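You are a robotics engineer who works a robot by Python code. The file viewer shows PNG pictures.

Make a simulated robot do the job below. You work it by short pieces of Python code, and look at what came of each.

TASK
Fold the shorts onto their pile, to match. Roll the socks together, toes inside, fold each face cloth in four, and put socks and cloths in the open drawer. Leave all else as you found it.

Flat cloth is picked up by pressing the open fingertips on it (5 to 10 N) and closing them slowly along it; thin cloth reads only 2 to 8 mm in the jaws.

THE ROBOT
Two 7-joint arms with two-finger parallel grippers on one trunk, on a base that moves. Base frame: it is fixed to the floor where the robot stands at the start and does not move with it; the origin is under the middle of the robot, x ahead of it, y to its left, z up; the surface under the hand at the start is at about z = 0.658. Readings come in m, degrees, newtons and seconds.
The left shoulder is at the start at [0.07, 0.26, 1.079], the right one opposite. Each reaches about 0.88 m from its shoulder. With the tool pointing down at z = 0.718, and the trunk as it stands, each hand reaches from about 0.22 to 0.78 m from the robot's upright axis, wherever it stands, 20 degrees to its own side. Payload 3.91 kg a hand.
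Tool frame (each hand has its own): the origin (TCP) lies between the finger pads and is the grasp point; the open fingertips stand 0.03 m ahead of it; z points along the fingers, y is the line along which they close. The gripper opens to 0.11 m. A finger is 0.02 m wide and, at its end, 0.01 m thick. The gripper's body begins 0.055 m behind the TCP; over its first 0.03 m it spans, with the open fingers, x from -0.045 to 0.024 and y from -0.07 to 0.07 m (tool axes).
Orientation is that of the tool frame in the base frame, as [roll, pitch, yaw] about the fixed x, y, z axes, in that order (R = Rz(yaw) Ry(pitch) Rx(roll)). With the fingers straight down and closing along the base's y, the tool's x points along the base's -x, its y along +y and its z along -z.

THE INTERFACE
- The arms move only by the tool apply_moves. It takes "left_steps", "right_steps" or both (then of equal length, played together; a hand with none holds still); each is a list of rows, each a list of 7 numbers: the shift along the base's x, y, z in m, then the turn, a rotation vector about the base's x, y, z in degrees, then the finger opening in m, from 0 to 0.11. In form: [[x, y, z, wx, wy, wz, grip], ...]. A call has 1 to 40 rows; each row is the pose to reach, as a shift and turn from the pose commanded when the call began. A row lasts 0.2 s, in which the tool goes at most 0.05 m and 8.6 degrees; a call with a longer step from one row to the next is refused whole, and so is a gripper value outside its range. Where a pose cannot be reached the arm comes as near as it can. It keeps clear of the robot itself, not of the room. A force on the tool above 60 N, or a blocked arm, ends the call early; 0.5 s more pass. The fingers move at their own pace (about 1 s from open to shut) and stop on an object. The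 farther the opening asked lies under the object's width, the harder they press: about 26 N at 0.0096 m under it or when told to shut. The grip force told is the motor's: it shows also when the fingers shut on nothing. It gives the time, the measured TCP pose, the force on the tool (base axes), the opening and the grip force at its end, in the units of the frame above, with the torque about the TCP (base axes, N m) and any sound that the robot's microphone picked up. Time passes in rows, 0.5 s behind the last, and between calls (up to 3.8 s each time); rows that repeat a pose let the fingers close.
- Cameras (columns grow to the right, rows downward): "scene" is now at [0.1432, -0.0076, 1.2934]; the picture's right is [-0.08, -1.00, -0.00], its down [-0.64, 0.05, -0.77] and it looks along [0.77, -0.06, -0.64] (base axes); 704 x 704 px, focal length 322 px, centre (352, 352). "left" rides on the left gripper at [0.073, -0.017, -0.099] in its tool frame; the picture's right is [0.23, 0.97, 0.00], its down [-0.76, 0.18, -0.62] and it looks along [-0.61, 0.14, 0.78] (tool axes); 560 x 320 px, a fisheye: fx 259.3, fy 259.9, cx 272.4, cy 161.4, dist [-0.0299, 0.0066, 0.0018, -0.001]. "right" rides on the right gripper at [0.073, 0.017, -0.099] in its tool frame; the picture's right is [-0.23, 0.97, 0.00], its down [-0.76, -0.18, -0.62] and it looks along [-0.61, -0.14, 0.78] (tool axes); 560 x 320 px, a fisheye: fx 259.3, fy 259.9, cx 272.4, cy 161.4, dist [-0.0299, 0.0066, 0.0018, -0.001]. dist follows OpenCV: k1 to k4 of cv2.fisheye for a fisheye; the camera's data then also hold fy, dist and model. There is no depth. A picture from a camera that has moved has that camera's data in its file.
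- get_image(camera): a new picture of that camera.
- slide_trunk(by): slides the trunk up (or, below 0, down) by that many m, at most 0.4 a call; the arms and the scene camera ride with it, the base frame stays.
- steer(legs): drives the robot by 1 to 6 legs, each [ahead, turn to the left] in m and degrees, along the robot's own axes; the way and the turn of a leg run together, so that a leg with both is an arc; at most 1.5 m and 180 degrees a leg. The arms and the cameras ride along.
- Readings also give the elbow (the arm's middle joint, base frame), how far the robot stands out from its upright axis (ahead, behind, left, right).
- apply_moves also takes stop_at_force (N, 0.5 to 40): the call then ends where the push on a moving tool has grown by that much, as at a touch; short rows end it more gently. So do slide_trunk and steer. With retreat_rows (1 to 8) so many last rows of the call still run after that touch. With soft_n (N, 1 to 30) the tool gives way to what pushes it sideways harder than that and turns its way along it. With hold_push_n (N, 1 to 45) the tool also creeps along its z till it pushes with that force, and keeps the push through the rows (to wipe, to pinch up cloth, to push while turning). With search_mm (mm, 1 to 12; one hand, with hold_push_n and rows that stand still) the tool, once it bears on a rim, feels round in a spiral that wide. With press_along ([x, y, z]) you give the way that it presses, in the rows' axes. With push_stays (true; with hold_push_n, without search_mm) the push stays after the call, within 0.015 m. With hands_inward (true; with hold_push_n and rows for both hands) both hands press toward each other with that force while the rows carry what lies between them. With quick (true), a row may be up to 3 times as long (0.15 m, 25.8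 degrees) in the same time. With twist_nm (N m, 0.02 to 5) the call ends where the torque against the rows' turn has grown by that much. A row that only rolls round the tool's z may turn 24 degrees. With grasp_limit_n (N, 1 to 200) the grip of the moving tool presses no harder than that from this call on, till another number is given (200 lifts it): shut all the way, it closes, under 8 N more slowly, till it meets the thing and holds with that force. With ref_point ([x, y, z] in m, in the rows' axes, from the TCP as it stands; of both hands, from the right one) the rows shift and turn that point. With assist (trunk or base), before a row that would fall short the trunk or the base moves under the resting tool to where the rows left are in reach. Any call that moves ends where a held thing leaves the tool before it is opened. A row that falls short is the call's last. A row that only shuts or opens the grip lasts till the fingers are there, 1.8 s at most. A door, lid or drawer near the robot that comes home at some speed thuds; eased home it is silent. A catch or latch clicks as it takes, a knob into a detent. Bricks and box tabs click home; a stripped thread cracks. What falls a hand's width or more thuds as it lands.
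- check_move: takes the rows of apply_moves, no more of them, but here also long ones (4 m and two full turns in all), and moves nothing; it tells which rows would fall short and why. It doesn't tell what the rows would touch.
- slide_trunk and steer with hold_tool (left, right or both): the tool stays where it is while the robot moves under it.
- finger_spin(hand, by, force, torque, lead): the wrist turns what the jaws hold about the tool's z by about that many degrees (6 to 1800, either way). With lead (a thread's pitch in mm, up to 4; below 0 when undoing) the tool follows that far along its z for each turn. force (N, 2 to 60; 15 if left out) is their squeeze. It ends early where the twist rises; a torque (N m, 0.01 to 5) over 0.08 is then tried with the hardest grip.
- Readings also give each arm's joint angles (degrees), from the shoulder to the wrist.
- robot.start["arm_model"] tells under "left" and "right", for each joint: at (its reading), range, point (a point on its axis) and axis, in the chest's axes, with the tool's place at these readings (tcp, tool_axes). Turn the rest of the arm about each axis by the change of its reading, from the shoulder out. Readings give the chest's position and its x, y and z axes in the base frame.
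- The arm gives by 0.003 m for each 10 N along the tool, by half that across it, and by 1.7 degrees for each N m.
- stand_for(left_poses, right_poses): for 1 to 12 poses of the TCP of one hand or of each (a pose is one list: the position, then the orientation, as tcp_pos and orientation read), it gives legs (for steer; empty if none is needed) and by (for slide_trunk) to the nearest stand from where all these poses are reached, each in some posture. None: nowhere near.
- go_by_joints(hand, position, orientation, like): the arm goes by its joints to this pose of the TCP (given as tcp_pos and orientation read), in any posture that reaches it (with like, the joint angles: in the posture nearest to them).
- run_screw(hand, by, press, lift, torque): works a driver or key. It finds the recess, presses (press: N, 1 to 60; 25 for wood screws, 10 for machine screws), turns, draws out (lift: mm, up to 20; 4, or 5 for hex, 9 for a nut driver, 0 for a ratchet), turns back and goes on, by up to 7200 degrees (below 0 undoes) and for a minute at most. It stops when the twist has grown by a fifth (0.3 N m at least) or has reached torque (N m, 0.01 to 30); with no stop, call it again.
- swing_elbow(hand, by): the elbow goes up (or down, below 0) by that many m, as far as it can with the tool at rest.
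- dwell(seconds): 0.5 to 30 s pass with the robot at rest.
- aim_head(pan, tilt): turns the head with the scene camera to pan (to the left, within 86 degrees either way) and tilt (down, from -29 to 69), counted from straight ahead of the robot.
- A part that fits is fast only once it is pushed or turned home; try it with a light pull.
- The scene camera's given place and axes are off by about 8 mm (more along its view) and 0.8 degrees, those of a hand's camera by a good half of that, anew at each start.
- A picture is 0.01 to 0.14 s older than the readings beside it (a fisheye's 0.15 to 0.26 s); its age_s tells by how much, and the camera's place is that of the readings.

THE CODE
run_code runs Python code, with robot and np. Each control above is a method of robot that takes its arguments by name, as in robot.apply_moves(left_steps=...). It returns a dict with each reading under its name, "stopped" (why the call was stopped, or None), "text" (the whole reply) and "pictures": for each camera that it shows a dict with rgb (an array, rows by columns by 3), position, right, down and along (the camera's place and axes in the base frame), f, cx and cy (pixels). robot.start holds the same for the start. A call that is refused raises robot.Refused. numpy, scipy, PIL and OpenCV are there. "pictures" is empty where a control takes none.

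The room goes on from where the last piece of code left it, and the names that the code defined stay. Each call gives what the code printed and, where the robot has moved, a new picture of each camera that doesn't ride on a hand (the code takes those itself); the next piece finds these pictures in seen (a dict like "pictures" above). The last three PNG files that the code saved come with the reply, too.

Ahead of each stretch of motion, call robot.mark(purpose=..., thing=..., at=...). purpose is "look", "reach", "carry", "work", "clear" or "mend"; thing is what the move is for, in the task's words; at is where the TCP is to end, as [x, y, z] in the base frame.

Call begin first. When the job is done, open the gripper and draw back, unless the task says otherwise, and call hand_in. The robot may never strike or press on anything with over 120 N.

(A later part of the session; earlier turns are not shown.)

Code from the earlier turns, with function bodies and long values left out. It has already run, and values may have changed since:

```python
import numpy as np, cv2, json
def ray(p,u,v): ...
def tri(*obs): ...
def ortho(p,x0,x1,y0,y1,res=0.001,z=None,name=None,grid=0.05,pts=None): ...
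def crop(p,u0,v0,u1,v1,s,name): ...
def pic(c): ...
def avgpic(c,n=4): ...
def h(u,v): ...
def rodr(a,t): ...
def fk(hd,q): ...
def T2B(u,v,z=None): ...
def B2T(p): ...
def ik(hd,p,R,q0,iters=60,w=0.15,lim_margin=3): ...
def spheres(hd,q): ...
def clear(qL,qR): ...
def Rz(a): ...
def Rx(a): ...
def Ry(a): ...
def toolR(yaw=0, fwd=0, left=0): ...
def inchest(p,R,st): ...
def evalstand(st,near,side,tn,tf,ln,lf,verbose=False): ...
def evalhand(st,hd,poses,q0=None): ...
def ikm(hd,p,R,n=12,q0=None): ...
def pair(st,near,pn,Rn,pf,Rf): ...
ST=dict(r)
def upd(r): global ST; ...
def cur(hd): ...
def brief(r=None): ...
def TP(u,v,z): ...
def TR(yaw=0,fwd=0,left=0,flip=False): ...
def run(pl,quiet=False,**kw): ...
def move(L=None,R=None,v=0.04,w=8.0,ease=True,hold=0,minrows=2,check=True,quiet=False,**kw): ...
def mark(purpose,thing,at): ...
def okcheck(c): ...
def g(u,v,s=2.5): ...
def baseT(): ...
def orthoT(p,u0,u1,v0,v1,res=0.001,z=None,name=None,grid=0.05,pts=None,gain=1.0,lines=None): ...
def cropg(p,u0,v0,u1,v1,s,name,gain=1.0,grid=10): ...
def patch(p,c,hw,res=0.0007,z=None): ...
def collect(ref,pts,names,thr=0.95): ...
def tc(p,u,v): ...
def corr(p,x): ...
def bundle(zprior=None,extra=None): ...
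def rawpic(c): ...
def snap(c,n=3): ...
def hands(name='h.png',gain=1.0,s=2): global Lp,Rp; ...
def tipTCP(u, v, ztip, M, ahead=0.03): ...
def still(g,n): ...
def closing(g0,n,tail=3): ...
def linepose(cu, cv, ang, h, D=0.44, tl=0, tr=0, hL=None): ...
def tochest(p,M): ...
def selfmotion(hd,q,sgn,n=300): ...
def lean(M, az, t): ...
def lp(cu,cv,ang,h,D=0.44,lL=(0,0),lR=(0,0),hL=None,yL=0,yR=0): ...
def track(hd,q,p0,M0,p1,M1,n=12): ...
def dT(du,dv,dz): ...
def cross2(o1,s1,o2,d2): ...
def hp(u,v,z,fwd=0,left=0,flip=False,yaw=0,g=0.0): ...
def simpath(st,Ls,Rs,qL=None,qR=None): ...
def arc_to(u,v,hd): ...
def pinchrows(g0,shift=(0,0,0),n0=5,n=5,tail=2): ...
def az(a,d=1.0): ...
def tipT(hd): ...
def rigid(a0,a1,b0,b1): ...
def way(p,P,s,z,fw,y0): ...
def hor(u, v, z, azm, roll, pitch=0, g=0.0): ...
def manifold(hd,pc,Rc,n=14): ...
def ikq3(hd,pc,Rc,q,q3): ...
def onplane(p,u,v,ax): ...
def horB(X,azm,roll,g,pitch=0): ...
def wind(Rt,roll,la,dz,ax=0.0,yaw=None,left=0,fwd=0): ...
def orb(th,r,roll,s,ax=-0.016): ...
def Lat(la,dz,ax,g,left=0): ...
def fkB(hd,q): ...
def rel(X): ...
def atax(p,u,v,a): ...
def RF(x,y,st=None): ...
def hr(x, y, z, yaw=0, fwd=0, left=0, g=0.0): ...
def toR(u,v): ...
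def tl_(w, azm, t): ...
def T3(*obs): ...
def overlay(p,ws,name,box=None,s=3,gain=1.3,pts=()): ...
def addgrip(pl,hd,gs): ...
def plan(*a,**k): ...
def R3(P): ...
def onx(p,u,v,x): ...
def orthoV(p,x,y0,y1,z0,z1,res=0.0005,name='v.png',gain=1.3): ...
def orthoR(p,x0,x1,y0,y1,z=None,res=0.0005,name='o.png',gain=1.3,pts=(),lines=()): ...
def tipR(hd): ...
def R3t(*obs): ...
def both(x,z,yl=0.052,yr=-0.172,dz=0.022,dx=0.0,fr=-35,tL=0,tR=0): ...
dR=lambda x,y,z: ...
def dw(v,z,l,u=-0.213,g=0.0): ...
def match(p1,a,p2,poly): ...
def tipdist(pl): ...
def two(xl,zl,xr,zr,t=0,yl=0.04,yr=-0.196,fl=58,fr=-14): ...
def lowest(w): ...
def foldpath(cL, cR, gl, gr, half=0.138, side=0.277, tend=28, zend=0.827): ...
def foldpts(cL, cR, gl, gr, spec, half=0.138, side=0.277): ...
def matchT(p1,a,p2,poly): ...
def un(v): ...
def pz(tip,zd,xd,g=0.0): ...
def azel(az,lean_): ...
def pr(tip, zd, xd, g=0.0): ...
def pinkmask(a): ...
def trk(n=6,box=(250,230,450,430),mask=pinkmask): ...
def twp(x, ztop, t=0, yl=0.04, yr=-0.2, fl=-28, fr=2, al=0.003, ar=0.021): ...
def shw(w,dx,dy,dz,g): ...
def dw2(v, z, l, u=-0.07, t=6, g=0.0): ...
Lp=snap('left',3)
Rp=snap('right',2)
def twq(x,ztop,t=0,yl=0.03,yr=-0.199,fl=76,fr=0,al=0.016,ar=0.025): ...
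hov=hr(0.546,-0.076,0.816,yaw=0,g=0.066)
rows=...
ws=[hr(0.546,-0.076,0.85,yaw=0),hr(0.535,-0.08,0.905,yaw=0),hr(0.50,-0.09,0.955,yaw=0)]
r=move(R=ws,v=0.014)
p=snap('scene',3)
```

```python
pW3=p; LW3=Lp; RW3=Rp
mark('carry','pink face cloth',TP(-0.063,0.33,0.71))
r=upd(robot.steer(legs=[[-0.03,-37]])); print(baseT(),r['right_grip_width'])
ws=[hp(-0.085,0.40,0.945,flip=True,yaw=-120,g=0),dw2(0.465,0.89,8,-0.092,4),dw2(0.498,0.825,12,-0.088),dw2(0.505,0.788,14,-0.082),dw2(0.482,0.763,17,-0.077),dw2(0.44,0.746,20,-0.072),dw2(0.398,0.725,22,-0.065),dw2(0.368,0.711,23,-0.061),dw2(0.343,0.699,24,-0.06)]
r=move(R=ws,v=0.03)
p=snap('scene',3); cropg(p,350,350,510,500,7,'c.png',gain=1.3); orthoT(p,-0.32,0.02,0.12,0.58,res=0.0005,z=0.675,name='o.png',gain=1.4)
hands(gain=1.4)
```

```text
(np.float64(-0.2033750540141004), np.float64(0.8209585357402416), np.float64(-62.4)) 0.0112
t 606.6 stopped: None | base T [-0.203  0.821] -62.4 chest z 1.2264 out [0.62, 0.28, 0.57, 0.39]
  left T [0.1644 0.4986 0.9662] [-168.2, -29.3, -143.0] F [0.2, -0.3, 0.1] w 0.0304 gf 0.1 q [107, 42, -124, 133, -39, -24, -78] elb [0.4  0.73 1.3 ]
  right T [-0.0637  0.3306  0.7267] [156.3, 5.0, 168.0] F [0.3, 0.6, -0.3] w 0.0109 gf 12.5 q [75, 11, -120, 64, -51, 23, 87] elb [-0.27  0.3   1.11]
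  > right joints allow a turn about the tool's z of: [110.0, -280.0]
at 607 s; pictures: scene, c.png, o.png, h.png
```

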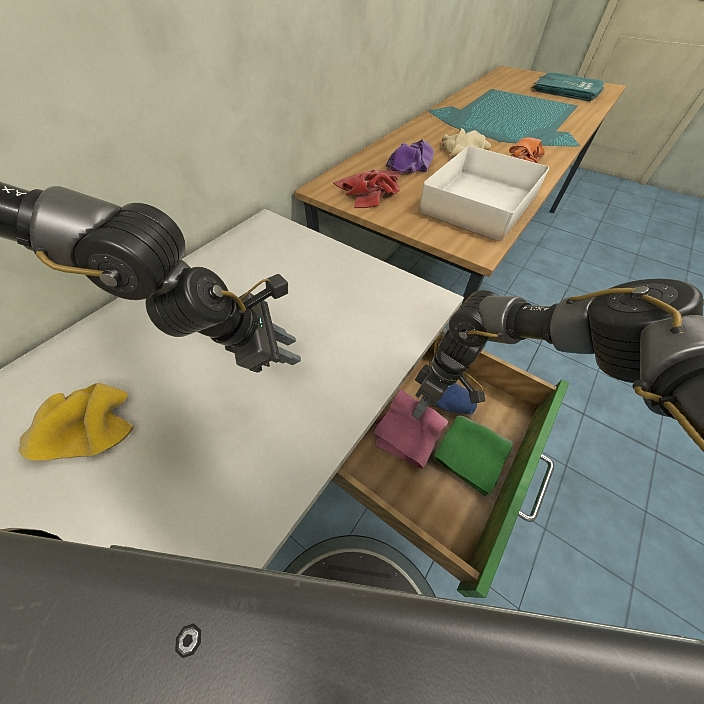

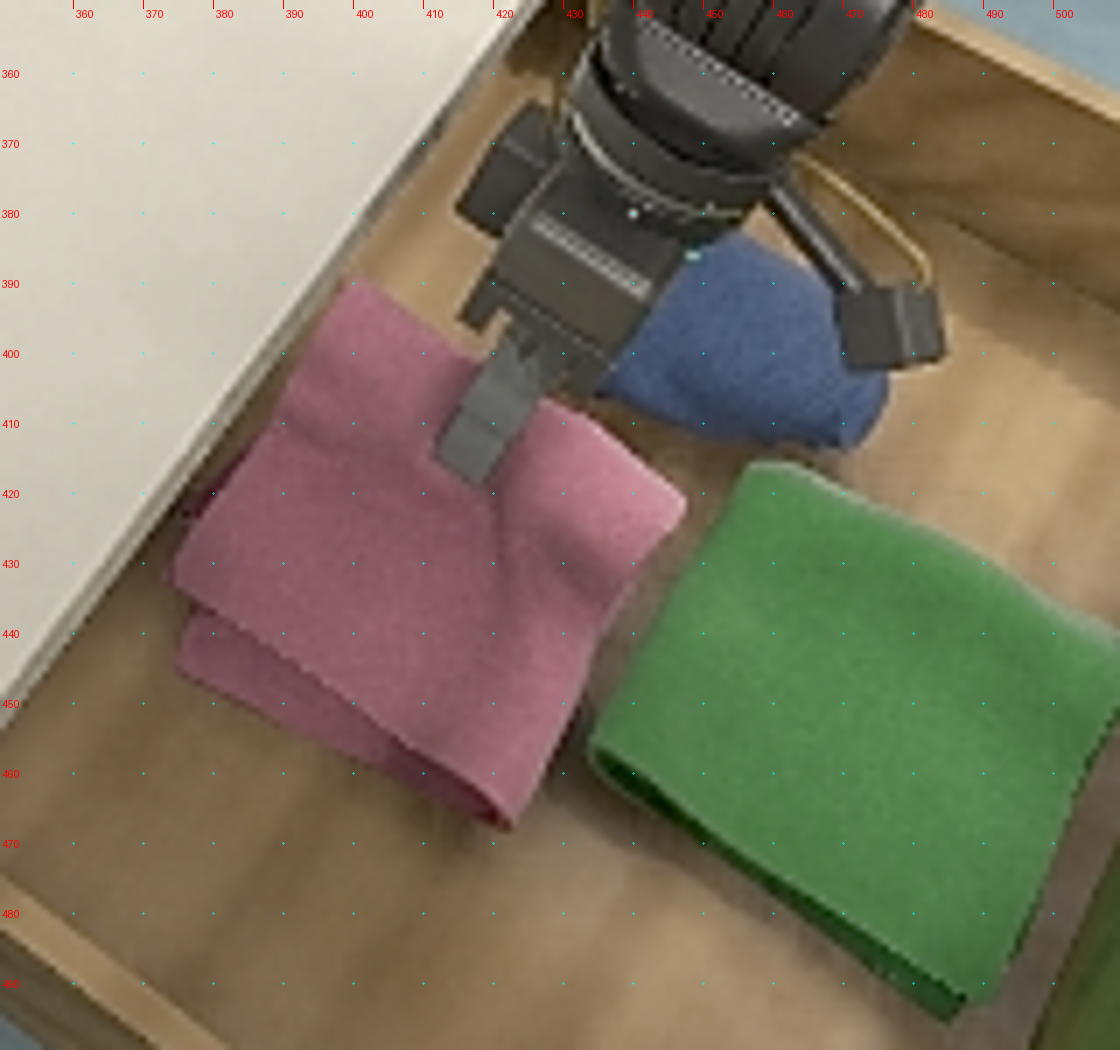

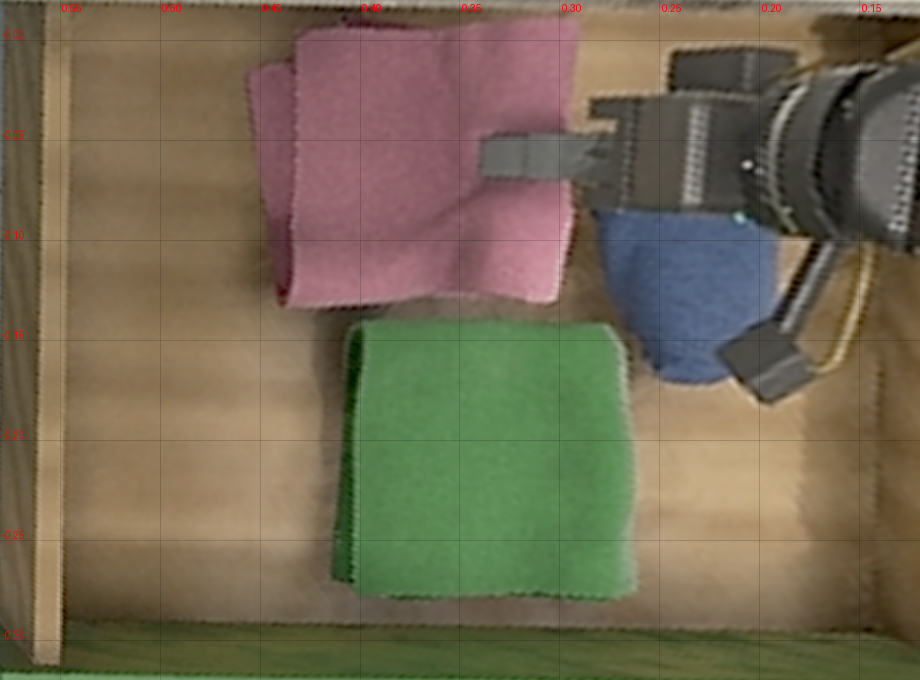

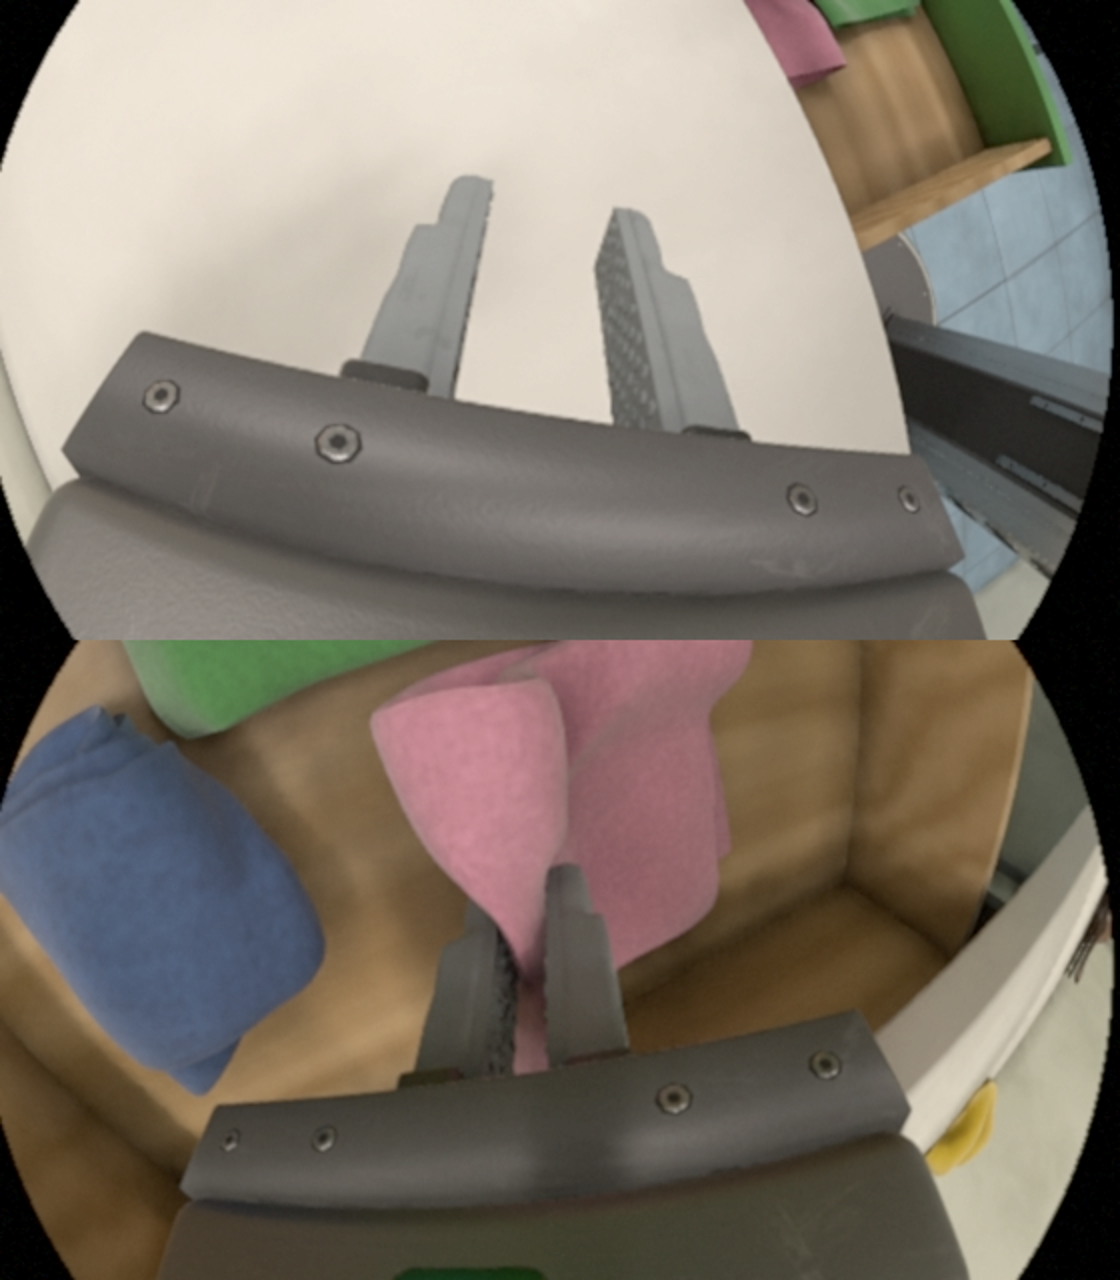

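```python
p=snap('scene',8); cropg(p,362,385,452,475,12,'c.png',gain=2.0); Rp=snap('right',5); cropg(Rp,270,0,400,180,7,'c2.png',gain=1.6); Lp=snap('left',5); cropg(Lp,360,0,440,55,13,'c3.png',gain=1.5)
```

```text
at 607 s; pictures: c.png, c2.png, c3.png
```

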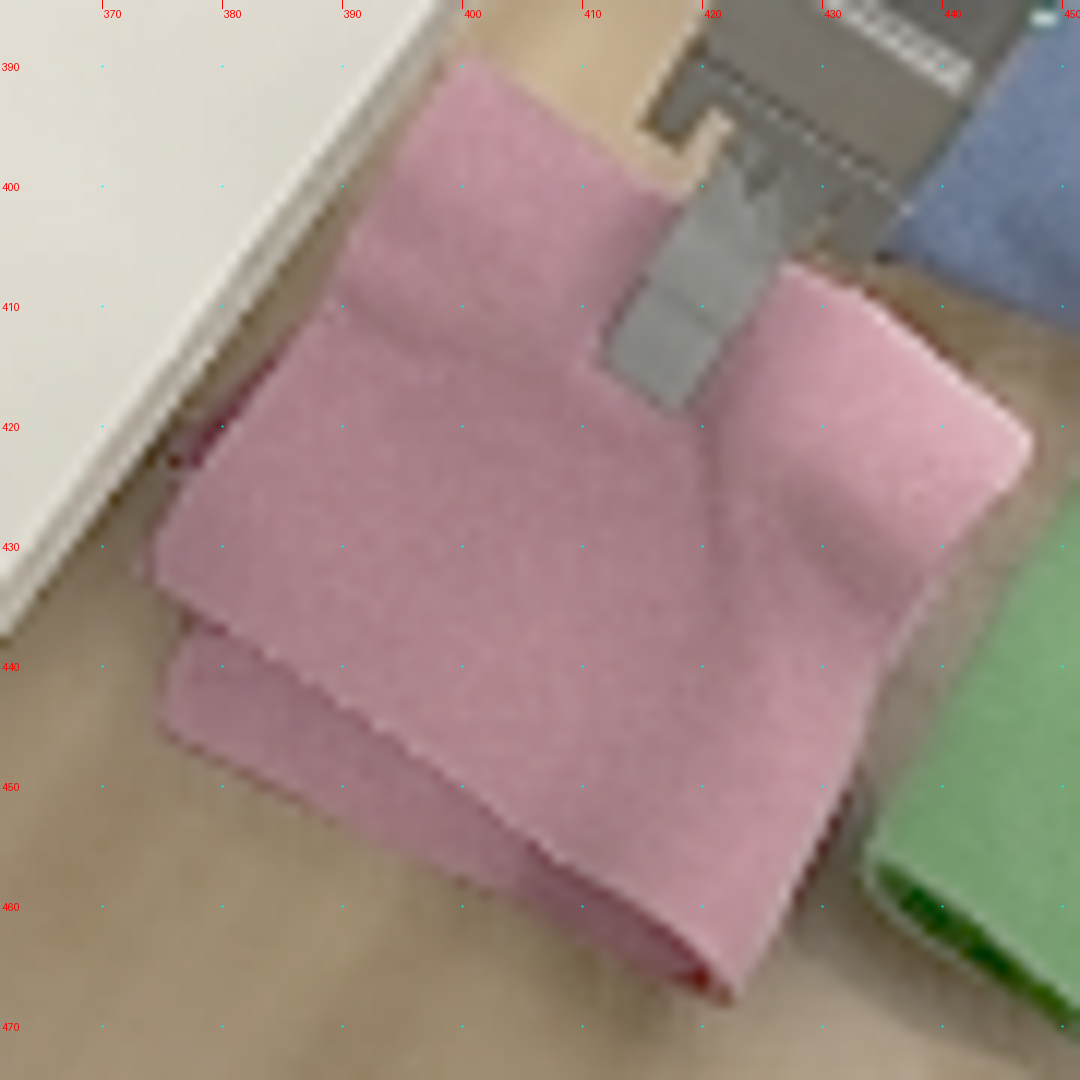

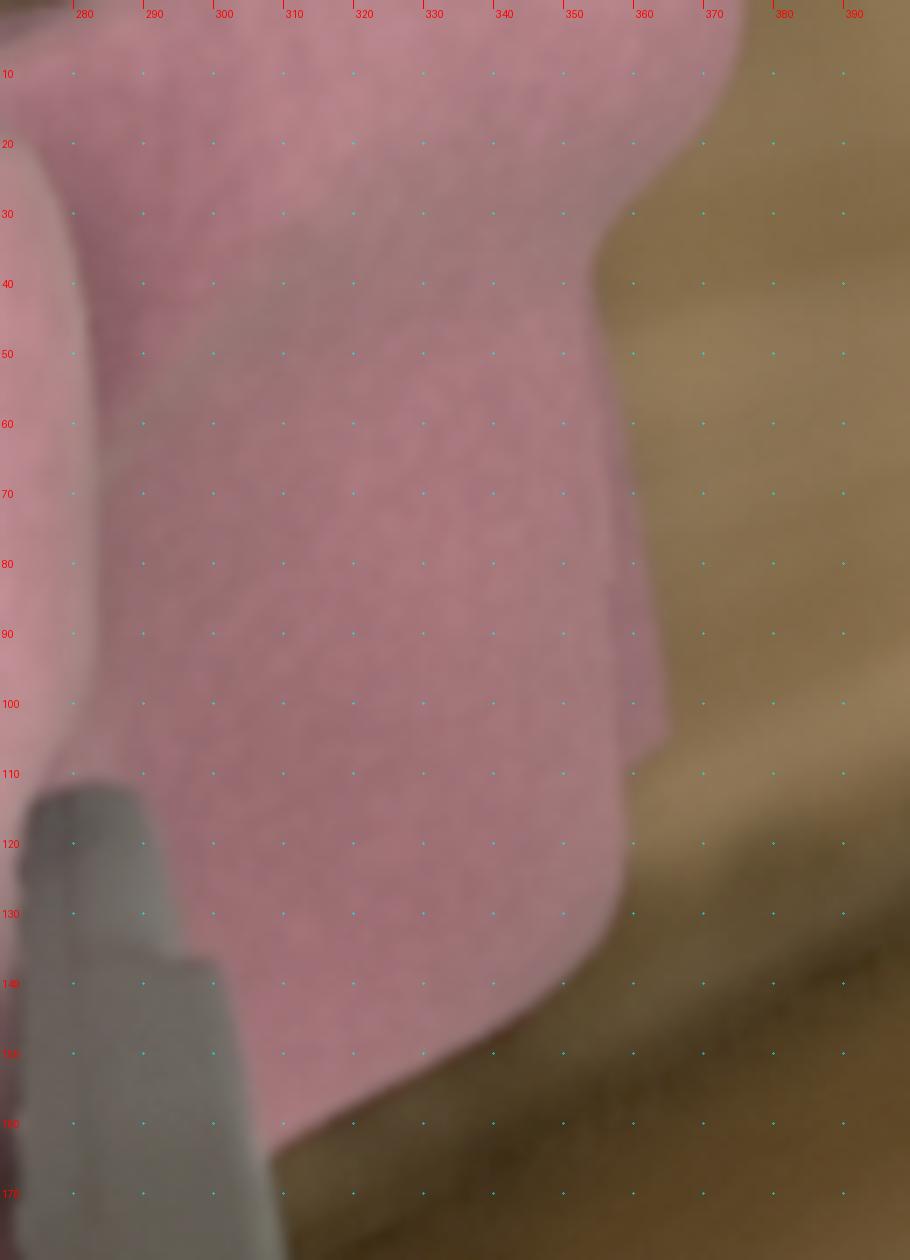

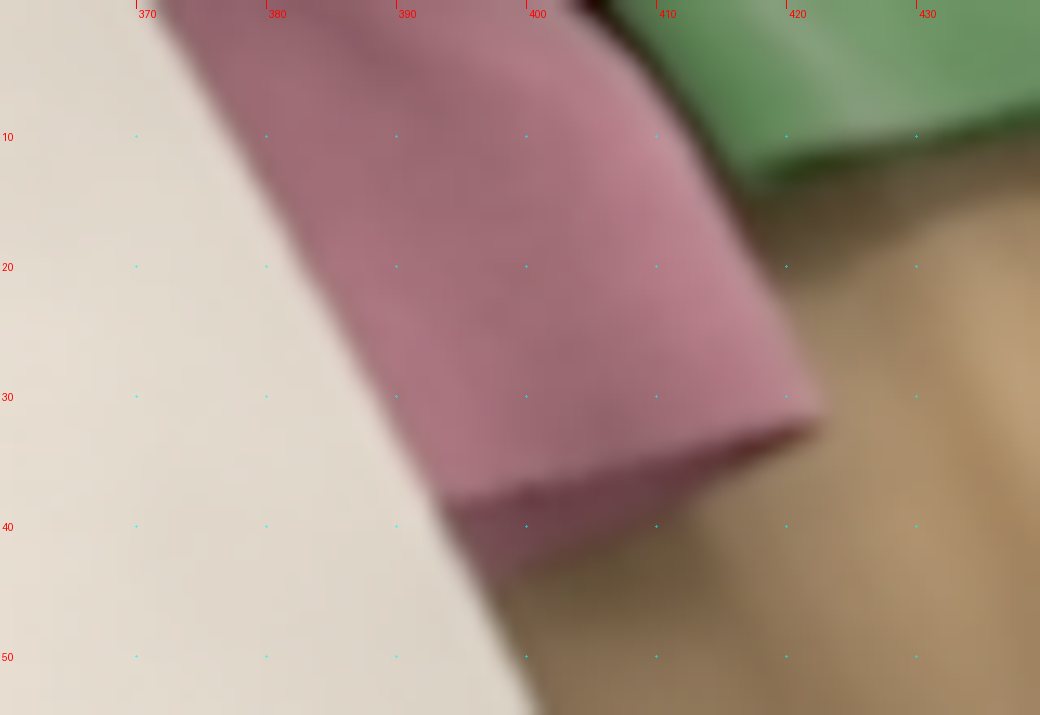

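```python
Rs=[dw2(0.385,0.738,22,-0.068),dw2(0.425,0.79,16,-0.08),dw2(0.44,0.88,9,-0.085,4),hr(0.46,-0.08,1.0,yaw=-103),hr(0.47,-0.07,1.11,yaw=-90)]
Ls=[hr(0.47,0.17,0.95,yaw=-45,fwd=22,left=0,g=0.028),hr(0.47,0.165,0.955,yaw=-10,fwd=8,left=-18,g=0.028),hr(0.47,0.16,0.96,yaw=30,fwd=-18,left=-25,g=0.028),hr(0.47,0.14,0.965,yaw=68,fwd=-50,left=-12,g=0.028),hr(0.475,0.085,0.98,yaw=86,fwd=-80,g=0.028)]
simpath((*baseT(),ST['chest position'][2]),Ls,Rs,np.array(ST['left_joint angles']),np.array(ST['right_joint angles']))
print([lowest(w_)[0] for w_ in Ls])
pl=plan(Ls,Rs,v=0.032); print(len(pl['left_steps']),robot.check_move(**pl)['text'])
```

```text
l [113, 35, -125, 130, -46, -14, -47] e0.000/0 d0.351 elb[0.37 0.7  1.34] r [77, 16, -115, 83, -53, 12, 97] e0.000/0 d0.540 elb[-0.3   0.28  1.13] [0.227 0.206]
 l [112, 36, -123, 122, -45, 3, -15] e0.000/0 d0.388 elb[0.38 0.71 1.33] r [82, 18, -111, 104, -57, 0, 111] e0.000/0 d0.464 elb[-0.31  0.27  1.16] [0.195 0.215]
 l [107, 42, -120, 115, -41, 17, 12] e0.000/0 d0.422 elb[0.4  0.73 1.3 ] r [93, 16, -107, 118, -66, 0, 128] e0.000/0 d0.402 elb[-0.3   0.27  1.24] [0.192 0.195]
 l [95, 48, -112, 108, -30, 31, 42] e0.000/0 d0.456 elb[0.42 0.76 1.24] r [110, 12, -104, 111, -74, 15, 111] e0.000/0 d0.430 elb[-0.28  0.3   1.35] [0.196 0.193]
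 l [72, 50, -101, 105, -5, 35, 61] e0.000/0 d0.471 elb[0.42 0.78 1.14] r [122, 11, -100, 103, -79, 30, 93] e0.000/0 d0.455 elb[-0.29  0.33  1.42] [0.194 0.165]
[array([0.436, 0.24 , 1.012]), array([0.453, 0.261, 1.011]), array([0.465, 0.266, 0.997]), array([0.493, 0.29 , 0.96 ]), array([0.449, 0.217, 0.908])]
25 every row is in reach
at 607 s; pictures: scene
```

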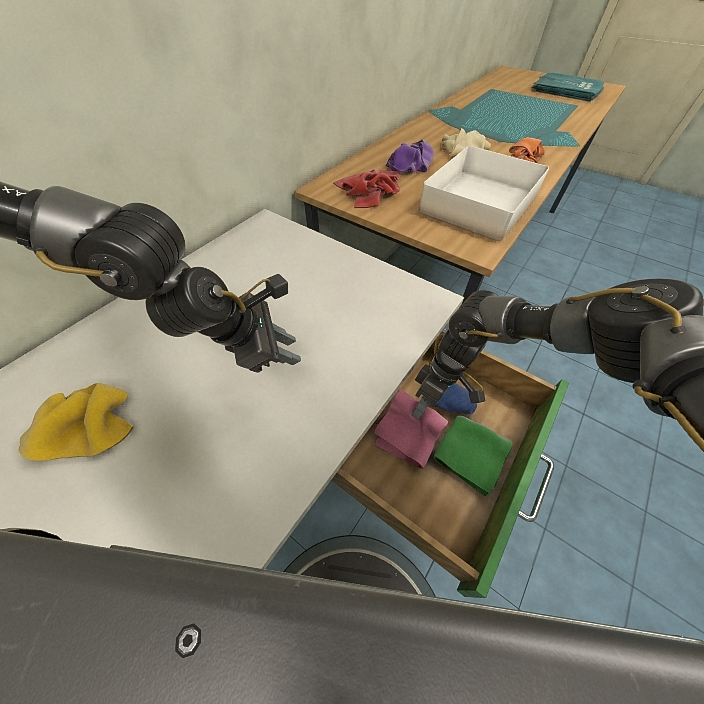

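```python
mark('mend','pink face cloth',Rs[-1][0])
r=run(pl,quiet=True); print(r['right_grip_width'])
r=upd(robot.steer(legs=[[0.03,37]])); brief(r)
```

```text
0.0105
t 614.9 stopped: None | base T [-0.18   0.801] -24.1 chest z 1.2271 out [0.55, 0.28, 0.61, 0.36]
  left T [0.3003 0.7103 0.9849] [-179.8, 80.0, 52.1] F [0.8, 0.7, 0.1] w 0.0273 gf 0.0 q [71, 50, -99, 105, -6, 35, 60] elb [0.33 1.16 1.14]
  right T [0.2171 0.5456 1.14  ] [179.7, -0.1, -124.1] F [0.0, 0.3, -0.4] w 0.0105 gf 11.5 q [128, 10, -109, 105, -69, 33, 95] elb [0.04 0.38 1.45]
at 615 s; pictures: scene
```

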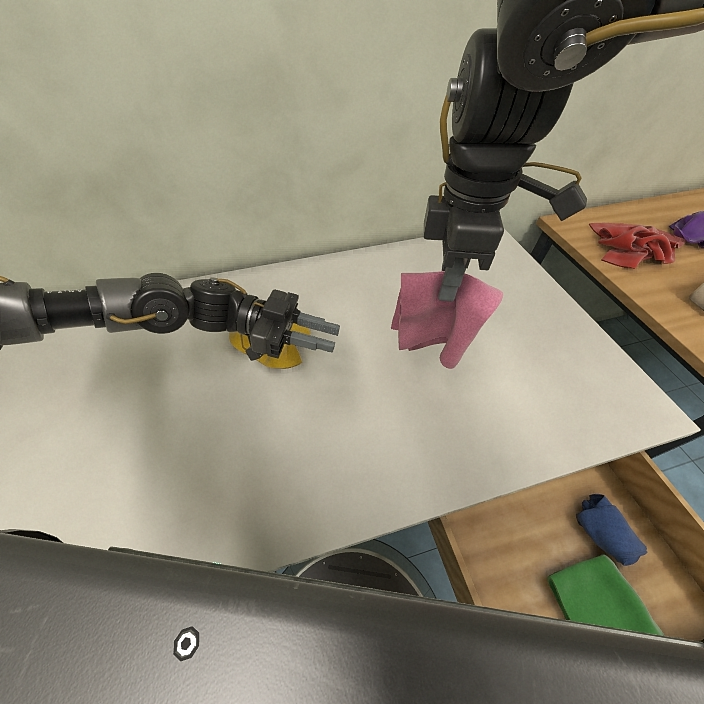

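```python
p=snap('scene',2); hands(gain=1.2); cropg(p,350,240,500,400,7,'c.png',gain=1.3); cropg(Lp,200,20,350,210,6,'c2.png',gain=1.2); print(tipR('right'),tipR('left'))
```

```text
[ 0.4664 -0.0714  1.11  ] [0.4731 0.0836 0.9797]
at 616 s; pictures: h.png, c.png, c2.png
```

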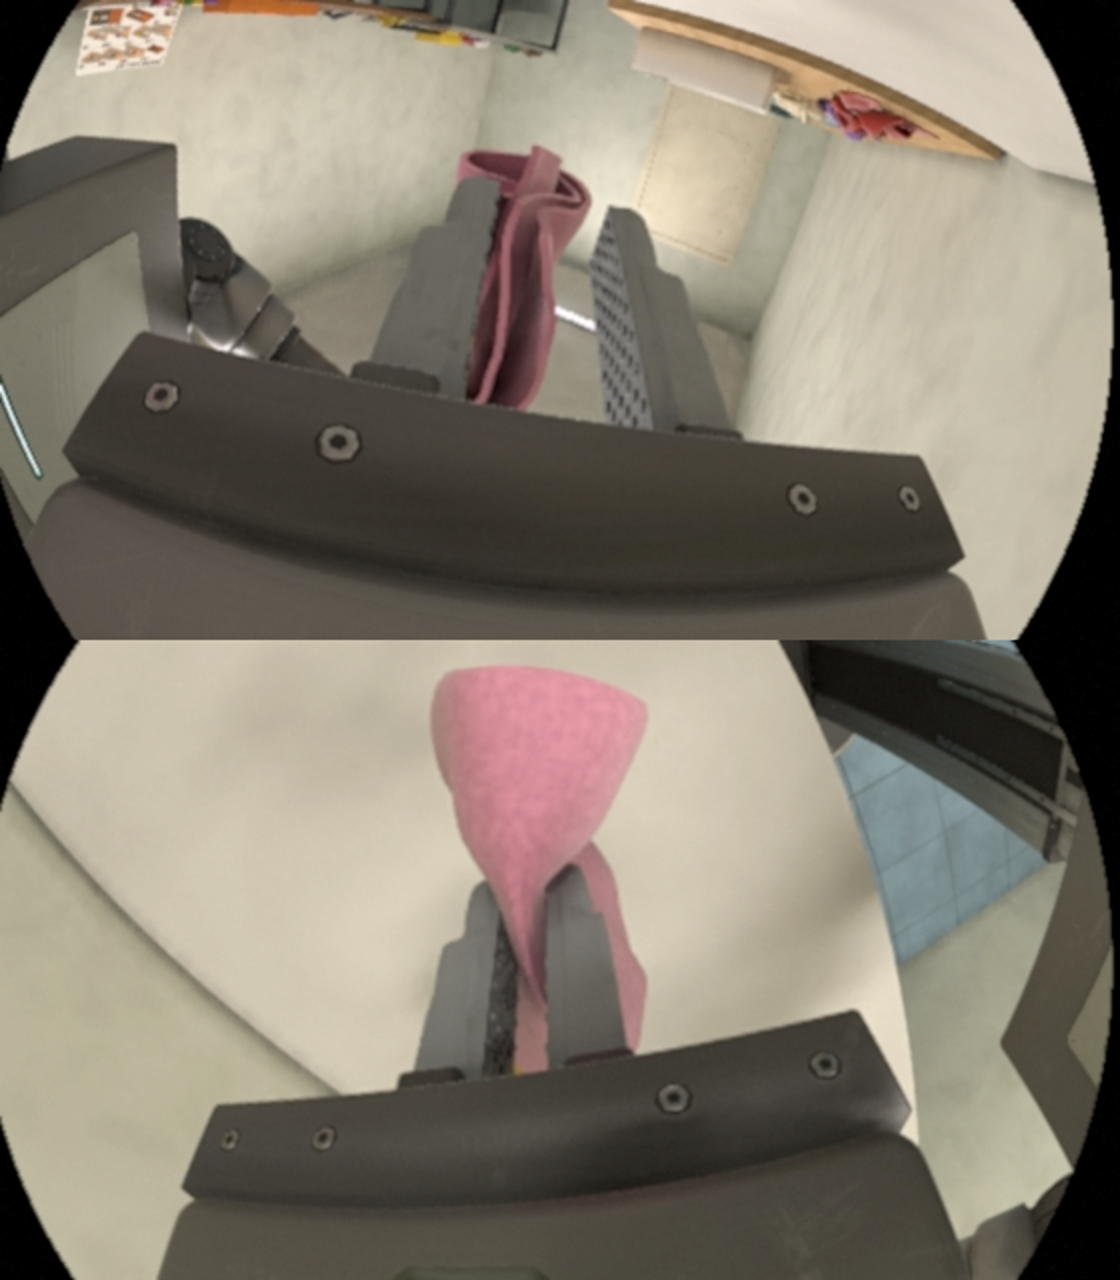

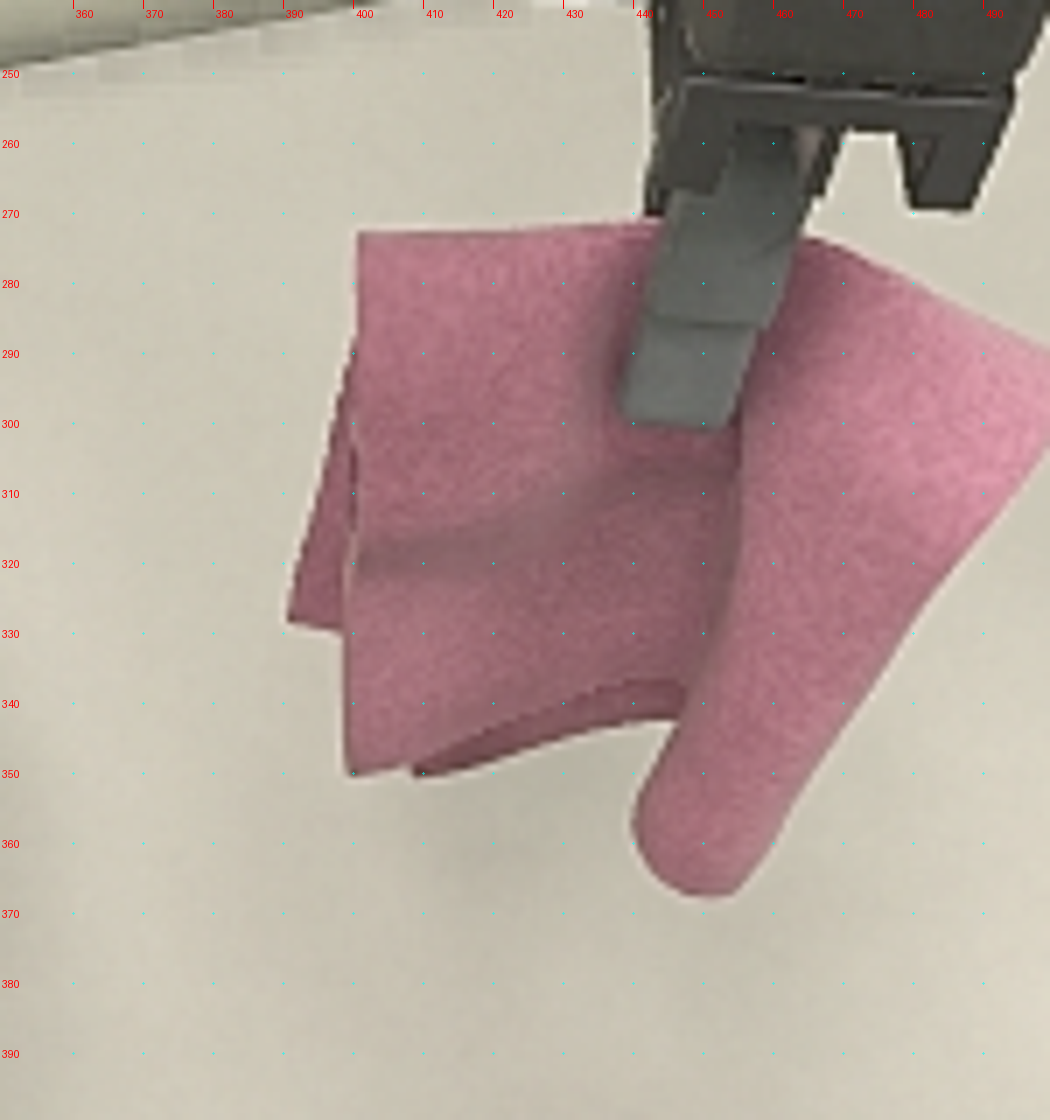

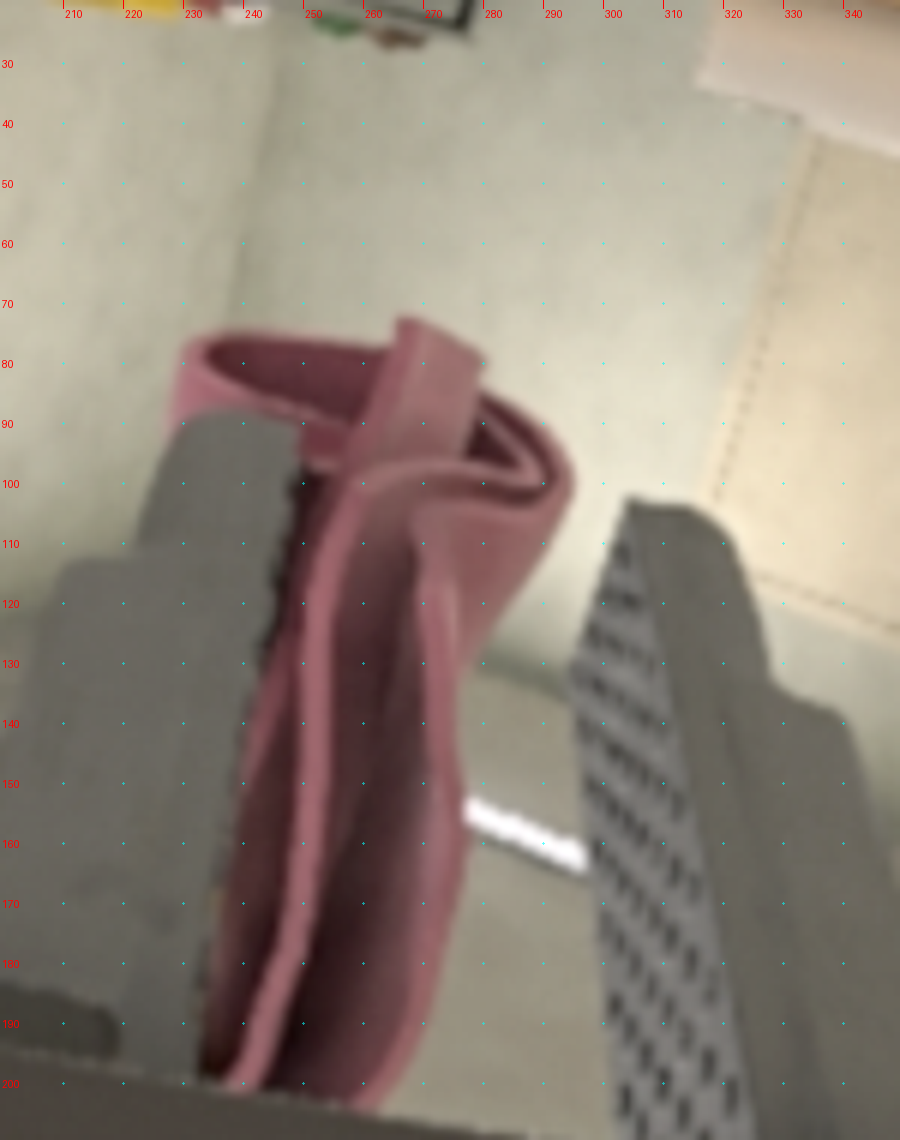

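```python
p=snap('scene',3); Lp=snap('left',3); cropg(p,380,310,460,365,13,'c.png',gain=1.4); cropg(Lp,225,60,305,135,13,'c2.png',gain=1.3)
Cn=R3t((p,409,350.5),(Lp,267.5,73)); R3t((p,399,350),(Lp,247,96)); R3t((p,390.5,328.5),(Lp,272,118))
print(match(Lp,(279,80),p,[(409,350),(420,348),(432,344),(446,342)]), match(Lp,(262,90),p,[(409,350),(404,335),(400,320)]))
for a in [(255,107),(260,100),(275,98),(287,98)]:
    d=ray(Lp,*a); o=np.array(Lp['position']); print(a,[R3(o+d*t).round(3).tolist() for t in (0.23,0.25,0.27,0.29)])
```

```text
[ 0.463  -0.0427  0.9785] [0.0001 0.0001]
[ 0.4474 -0.0241  1.001 ] [0.0021 0.0021]
[ 0.4772 -0.0076  1.0134] [0.0002 0.0002]
(array([ 0.4777, -0.1014,  0.9929]), 0.0003, array([446., 342.])) (array([ 0.4619, -0.037 ,  0.9963]), 0.0003, array([407., 344.]))
(255, 107) [[0.46, 0.001, 1.004], [0.459, -0.019, 1.01], [0.459, -0.038, 1.016], [0.458, -0.057, 1.021]]
(260, 100) [[0.463, -0.001, 0.997], [0.462, -0.021, 1.003], [0.462, -0.04, 1.008], [0.461, -0.059, 1.013]]
(275, 98) [[0.475, -0.003, 0.993], [0.476, -0.022, 0.998], [0.477, -0.041, 1.002], [0.477, -0.061, 1.007]]
(287, 98) [[0.485, -0.003, 0.99], [0.487, -0.022, 0.995], [0.489, -0.041, 0.999], [0.49, -0.061, 1.004]]
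at 616 s; pictures: c.png, c2.png
```

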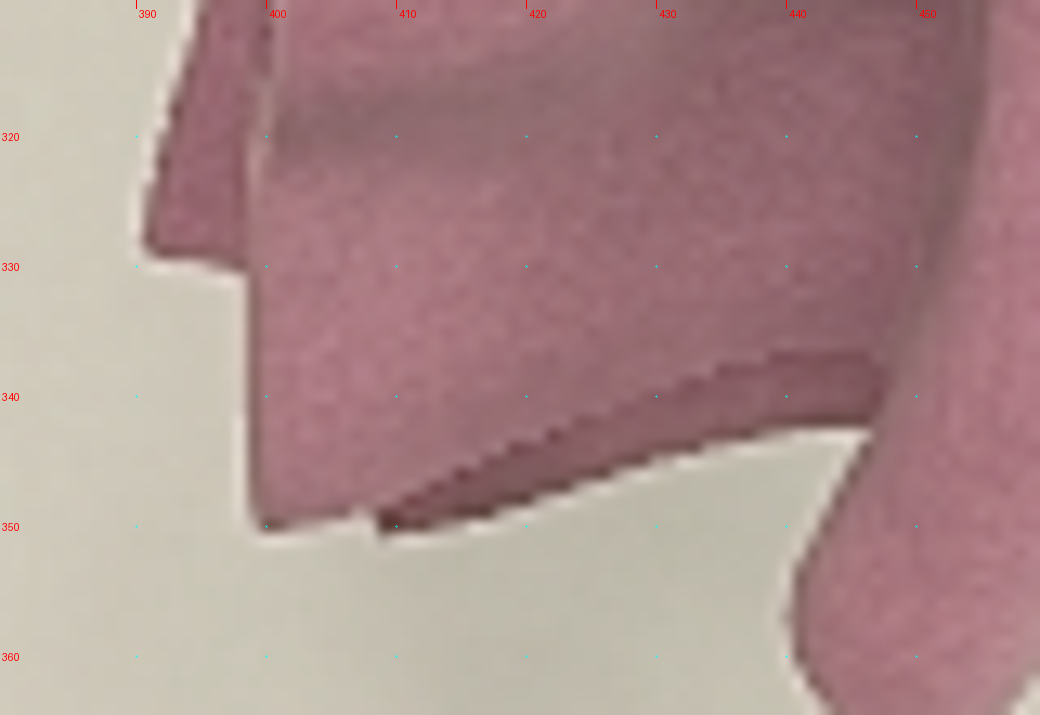

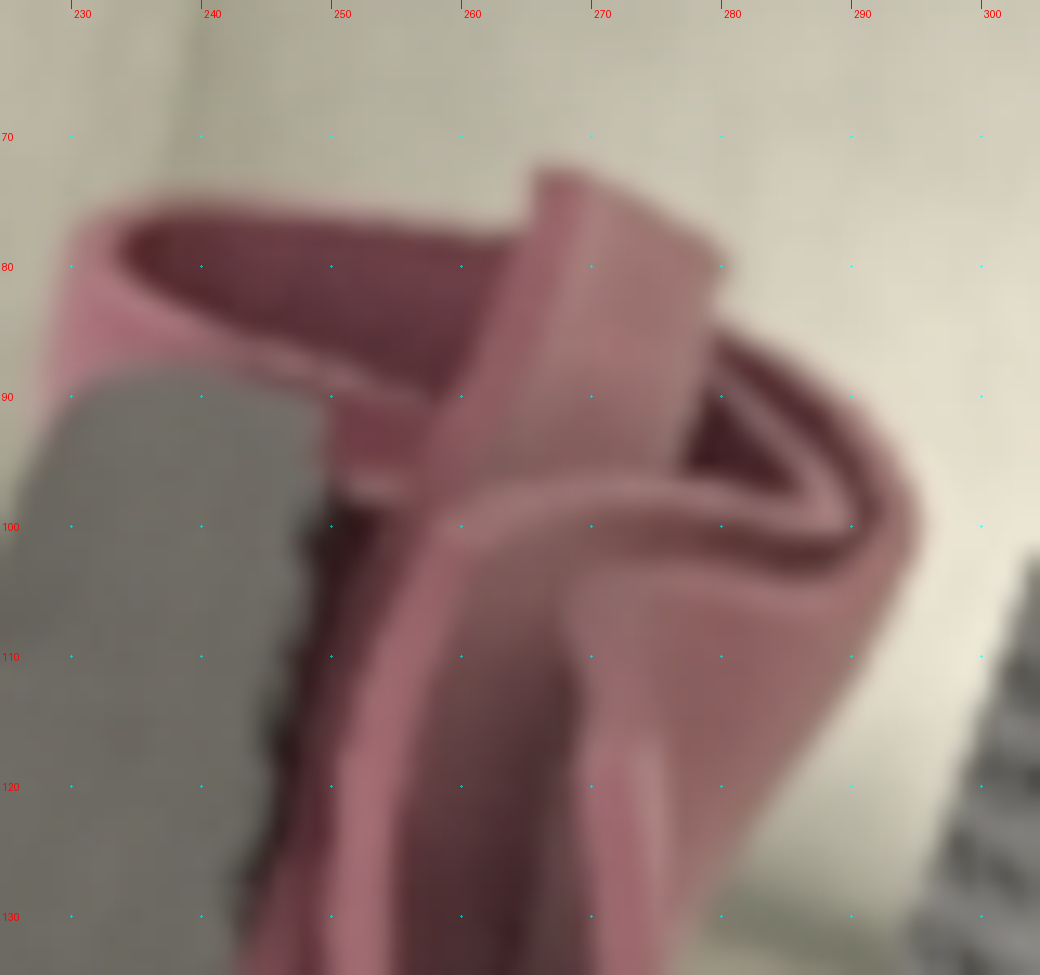

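```python
zd=un([0.12,-1,0.16]); up=un(np.cross(zd,[1,0.12,0])); up*=np.sign(up[2])
G=Cn+zd*0.025+up*0.0115
pre=pr(G-zd*0.07,zd,(0,0,-1),0.026); grip=pr(G,zd,(0,0,-1),0.026)
simpath((*baseT(),ST['chest position'][2]),[pre,grip],[cur('right')]*2,np.array(ST['left_joint angles']),np.array(ST['right_joint angles'])); print(lowest(pre))
mark('mend','pink face cloth',grip[0])
r=move(L=[pre],v=0.03,w=7,quiet=True)
p=snap('scene',2); Lp=snap('left',2)
overlay(p,[grip],'c.png',box=(350,290,480,390),s=8); overlay(Lp,[grip],'c2.png',box=(200,20,340,200),s=7)
```

```text
l [52, 41, -94, 108, 15, 24, 56] e0.000/0 d0.459 elb[0.3  1.12 1.04] r [128, 10, -109, 105, -69, 33, 96] e0.000/0 d0.452 elb[0.04 0.38 1.45] [0.148 0.15 ]
 l [54, 32, -93, 105, 14, 17, 56] e0.000/0 d0.470 elb[0.31 1.06 1.03] r [128, 10, -109, 105, -69, 33, 96] e0.000/0 d0.452 elb[0.04 0.38 1.45] [0.109 0.15 ]
(array([0.407, 0.132, 0.867]), np.float64(1.014))
at 618 s; pictures: scene, c.png, c2.png
```

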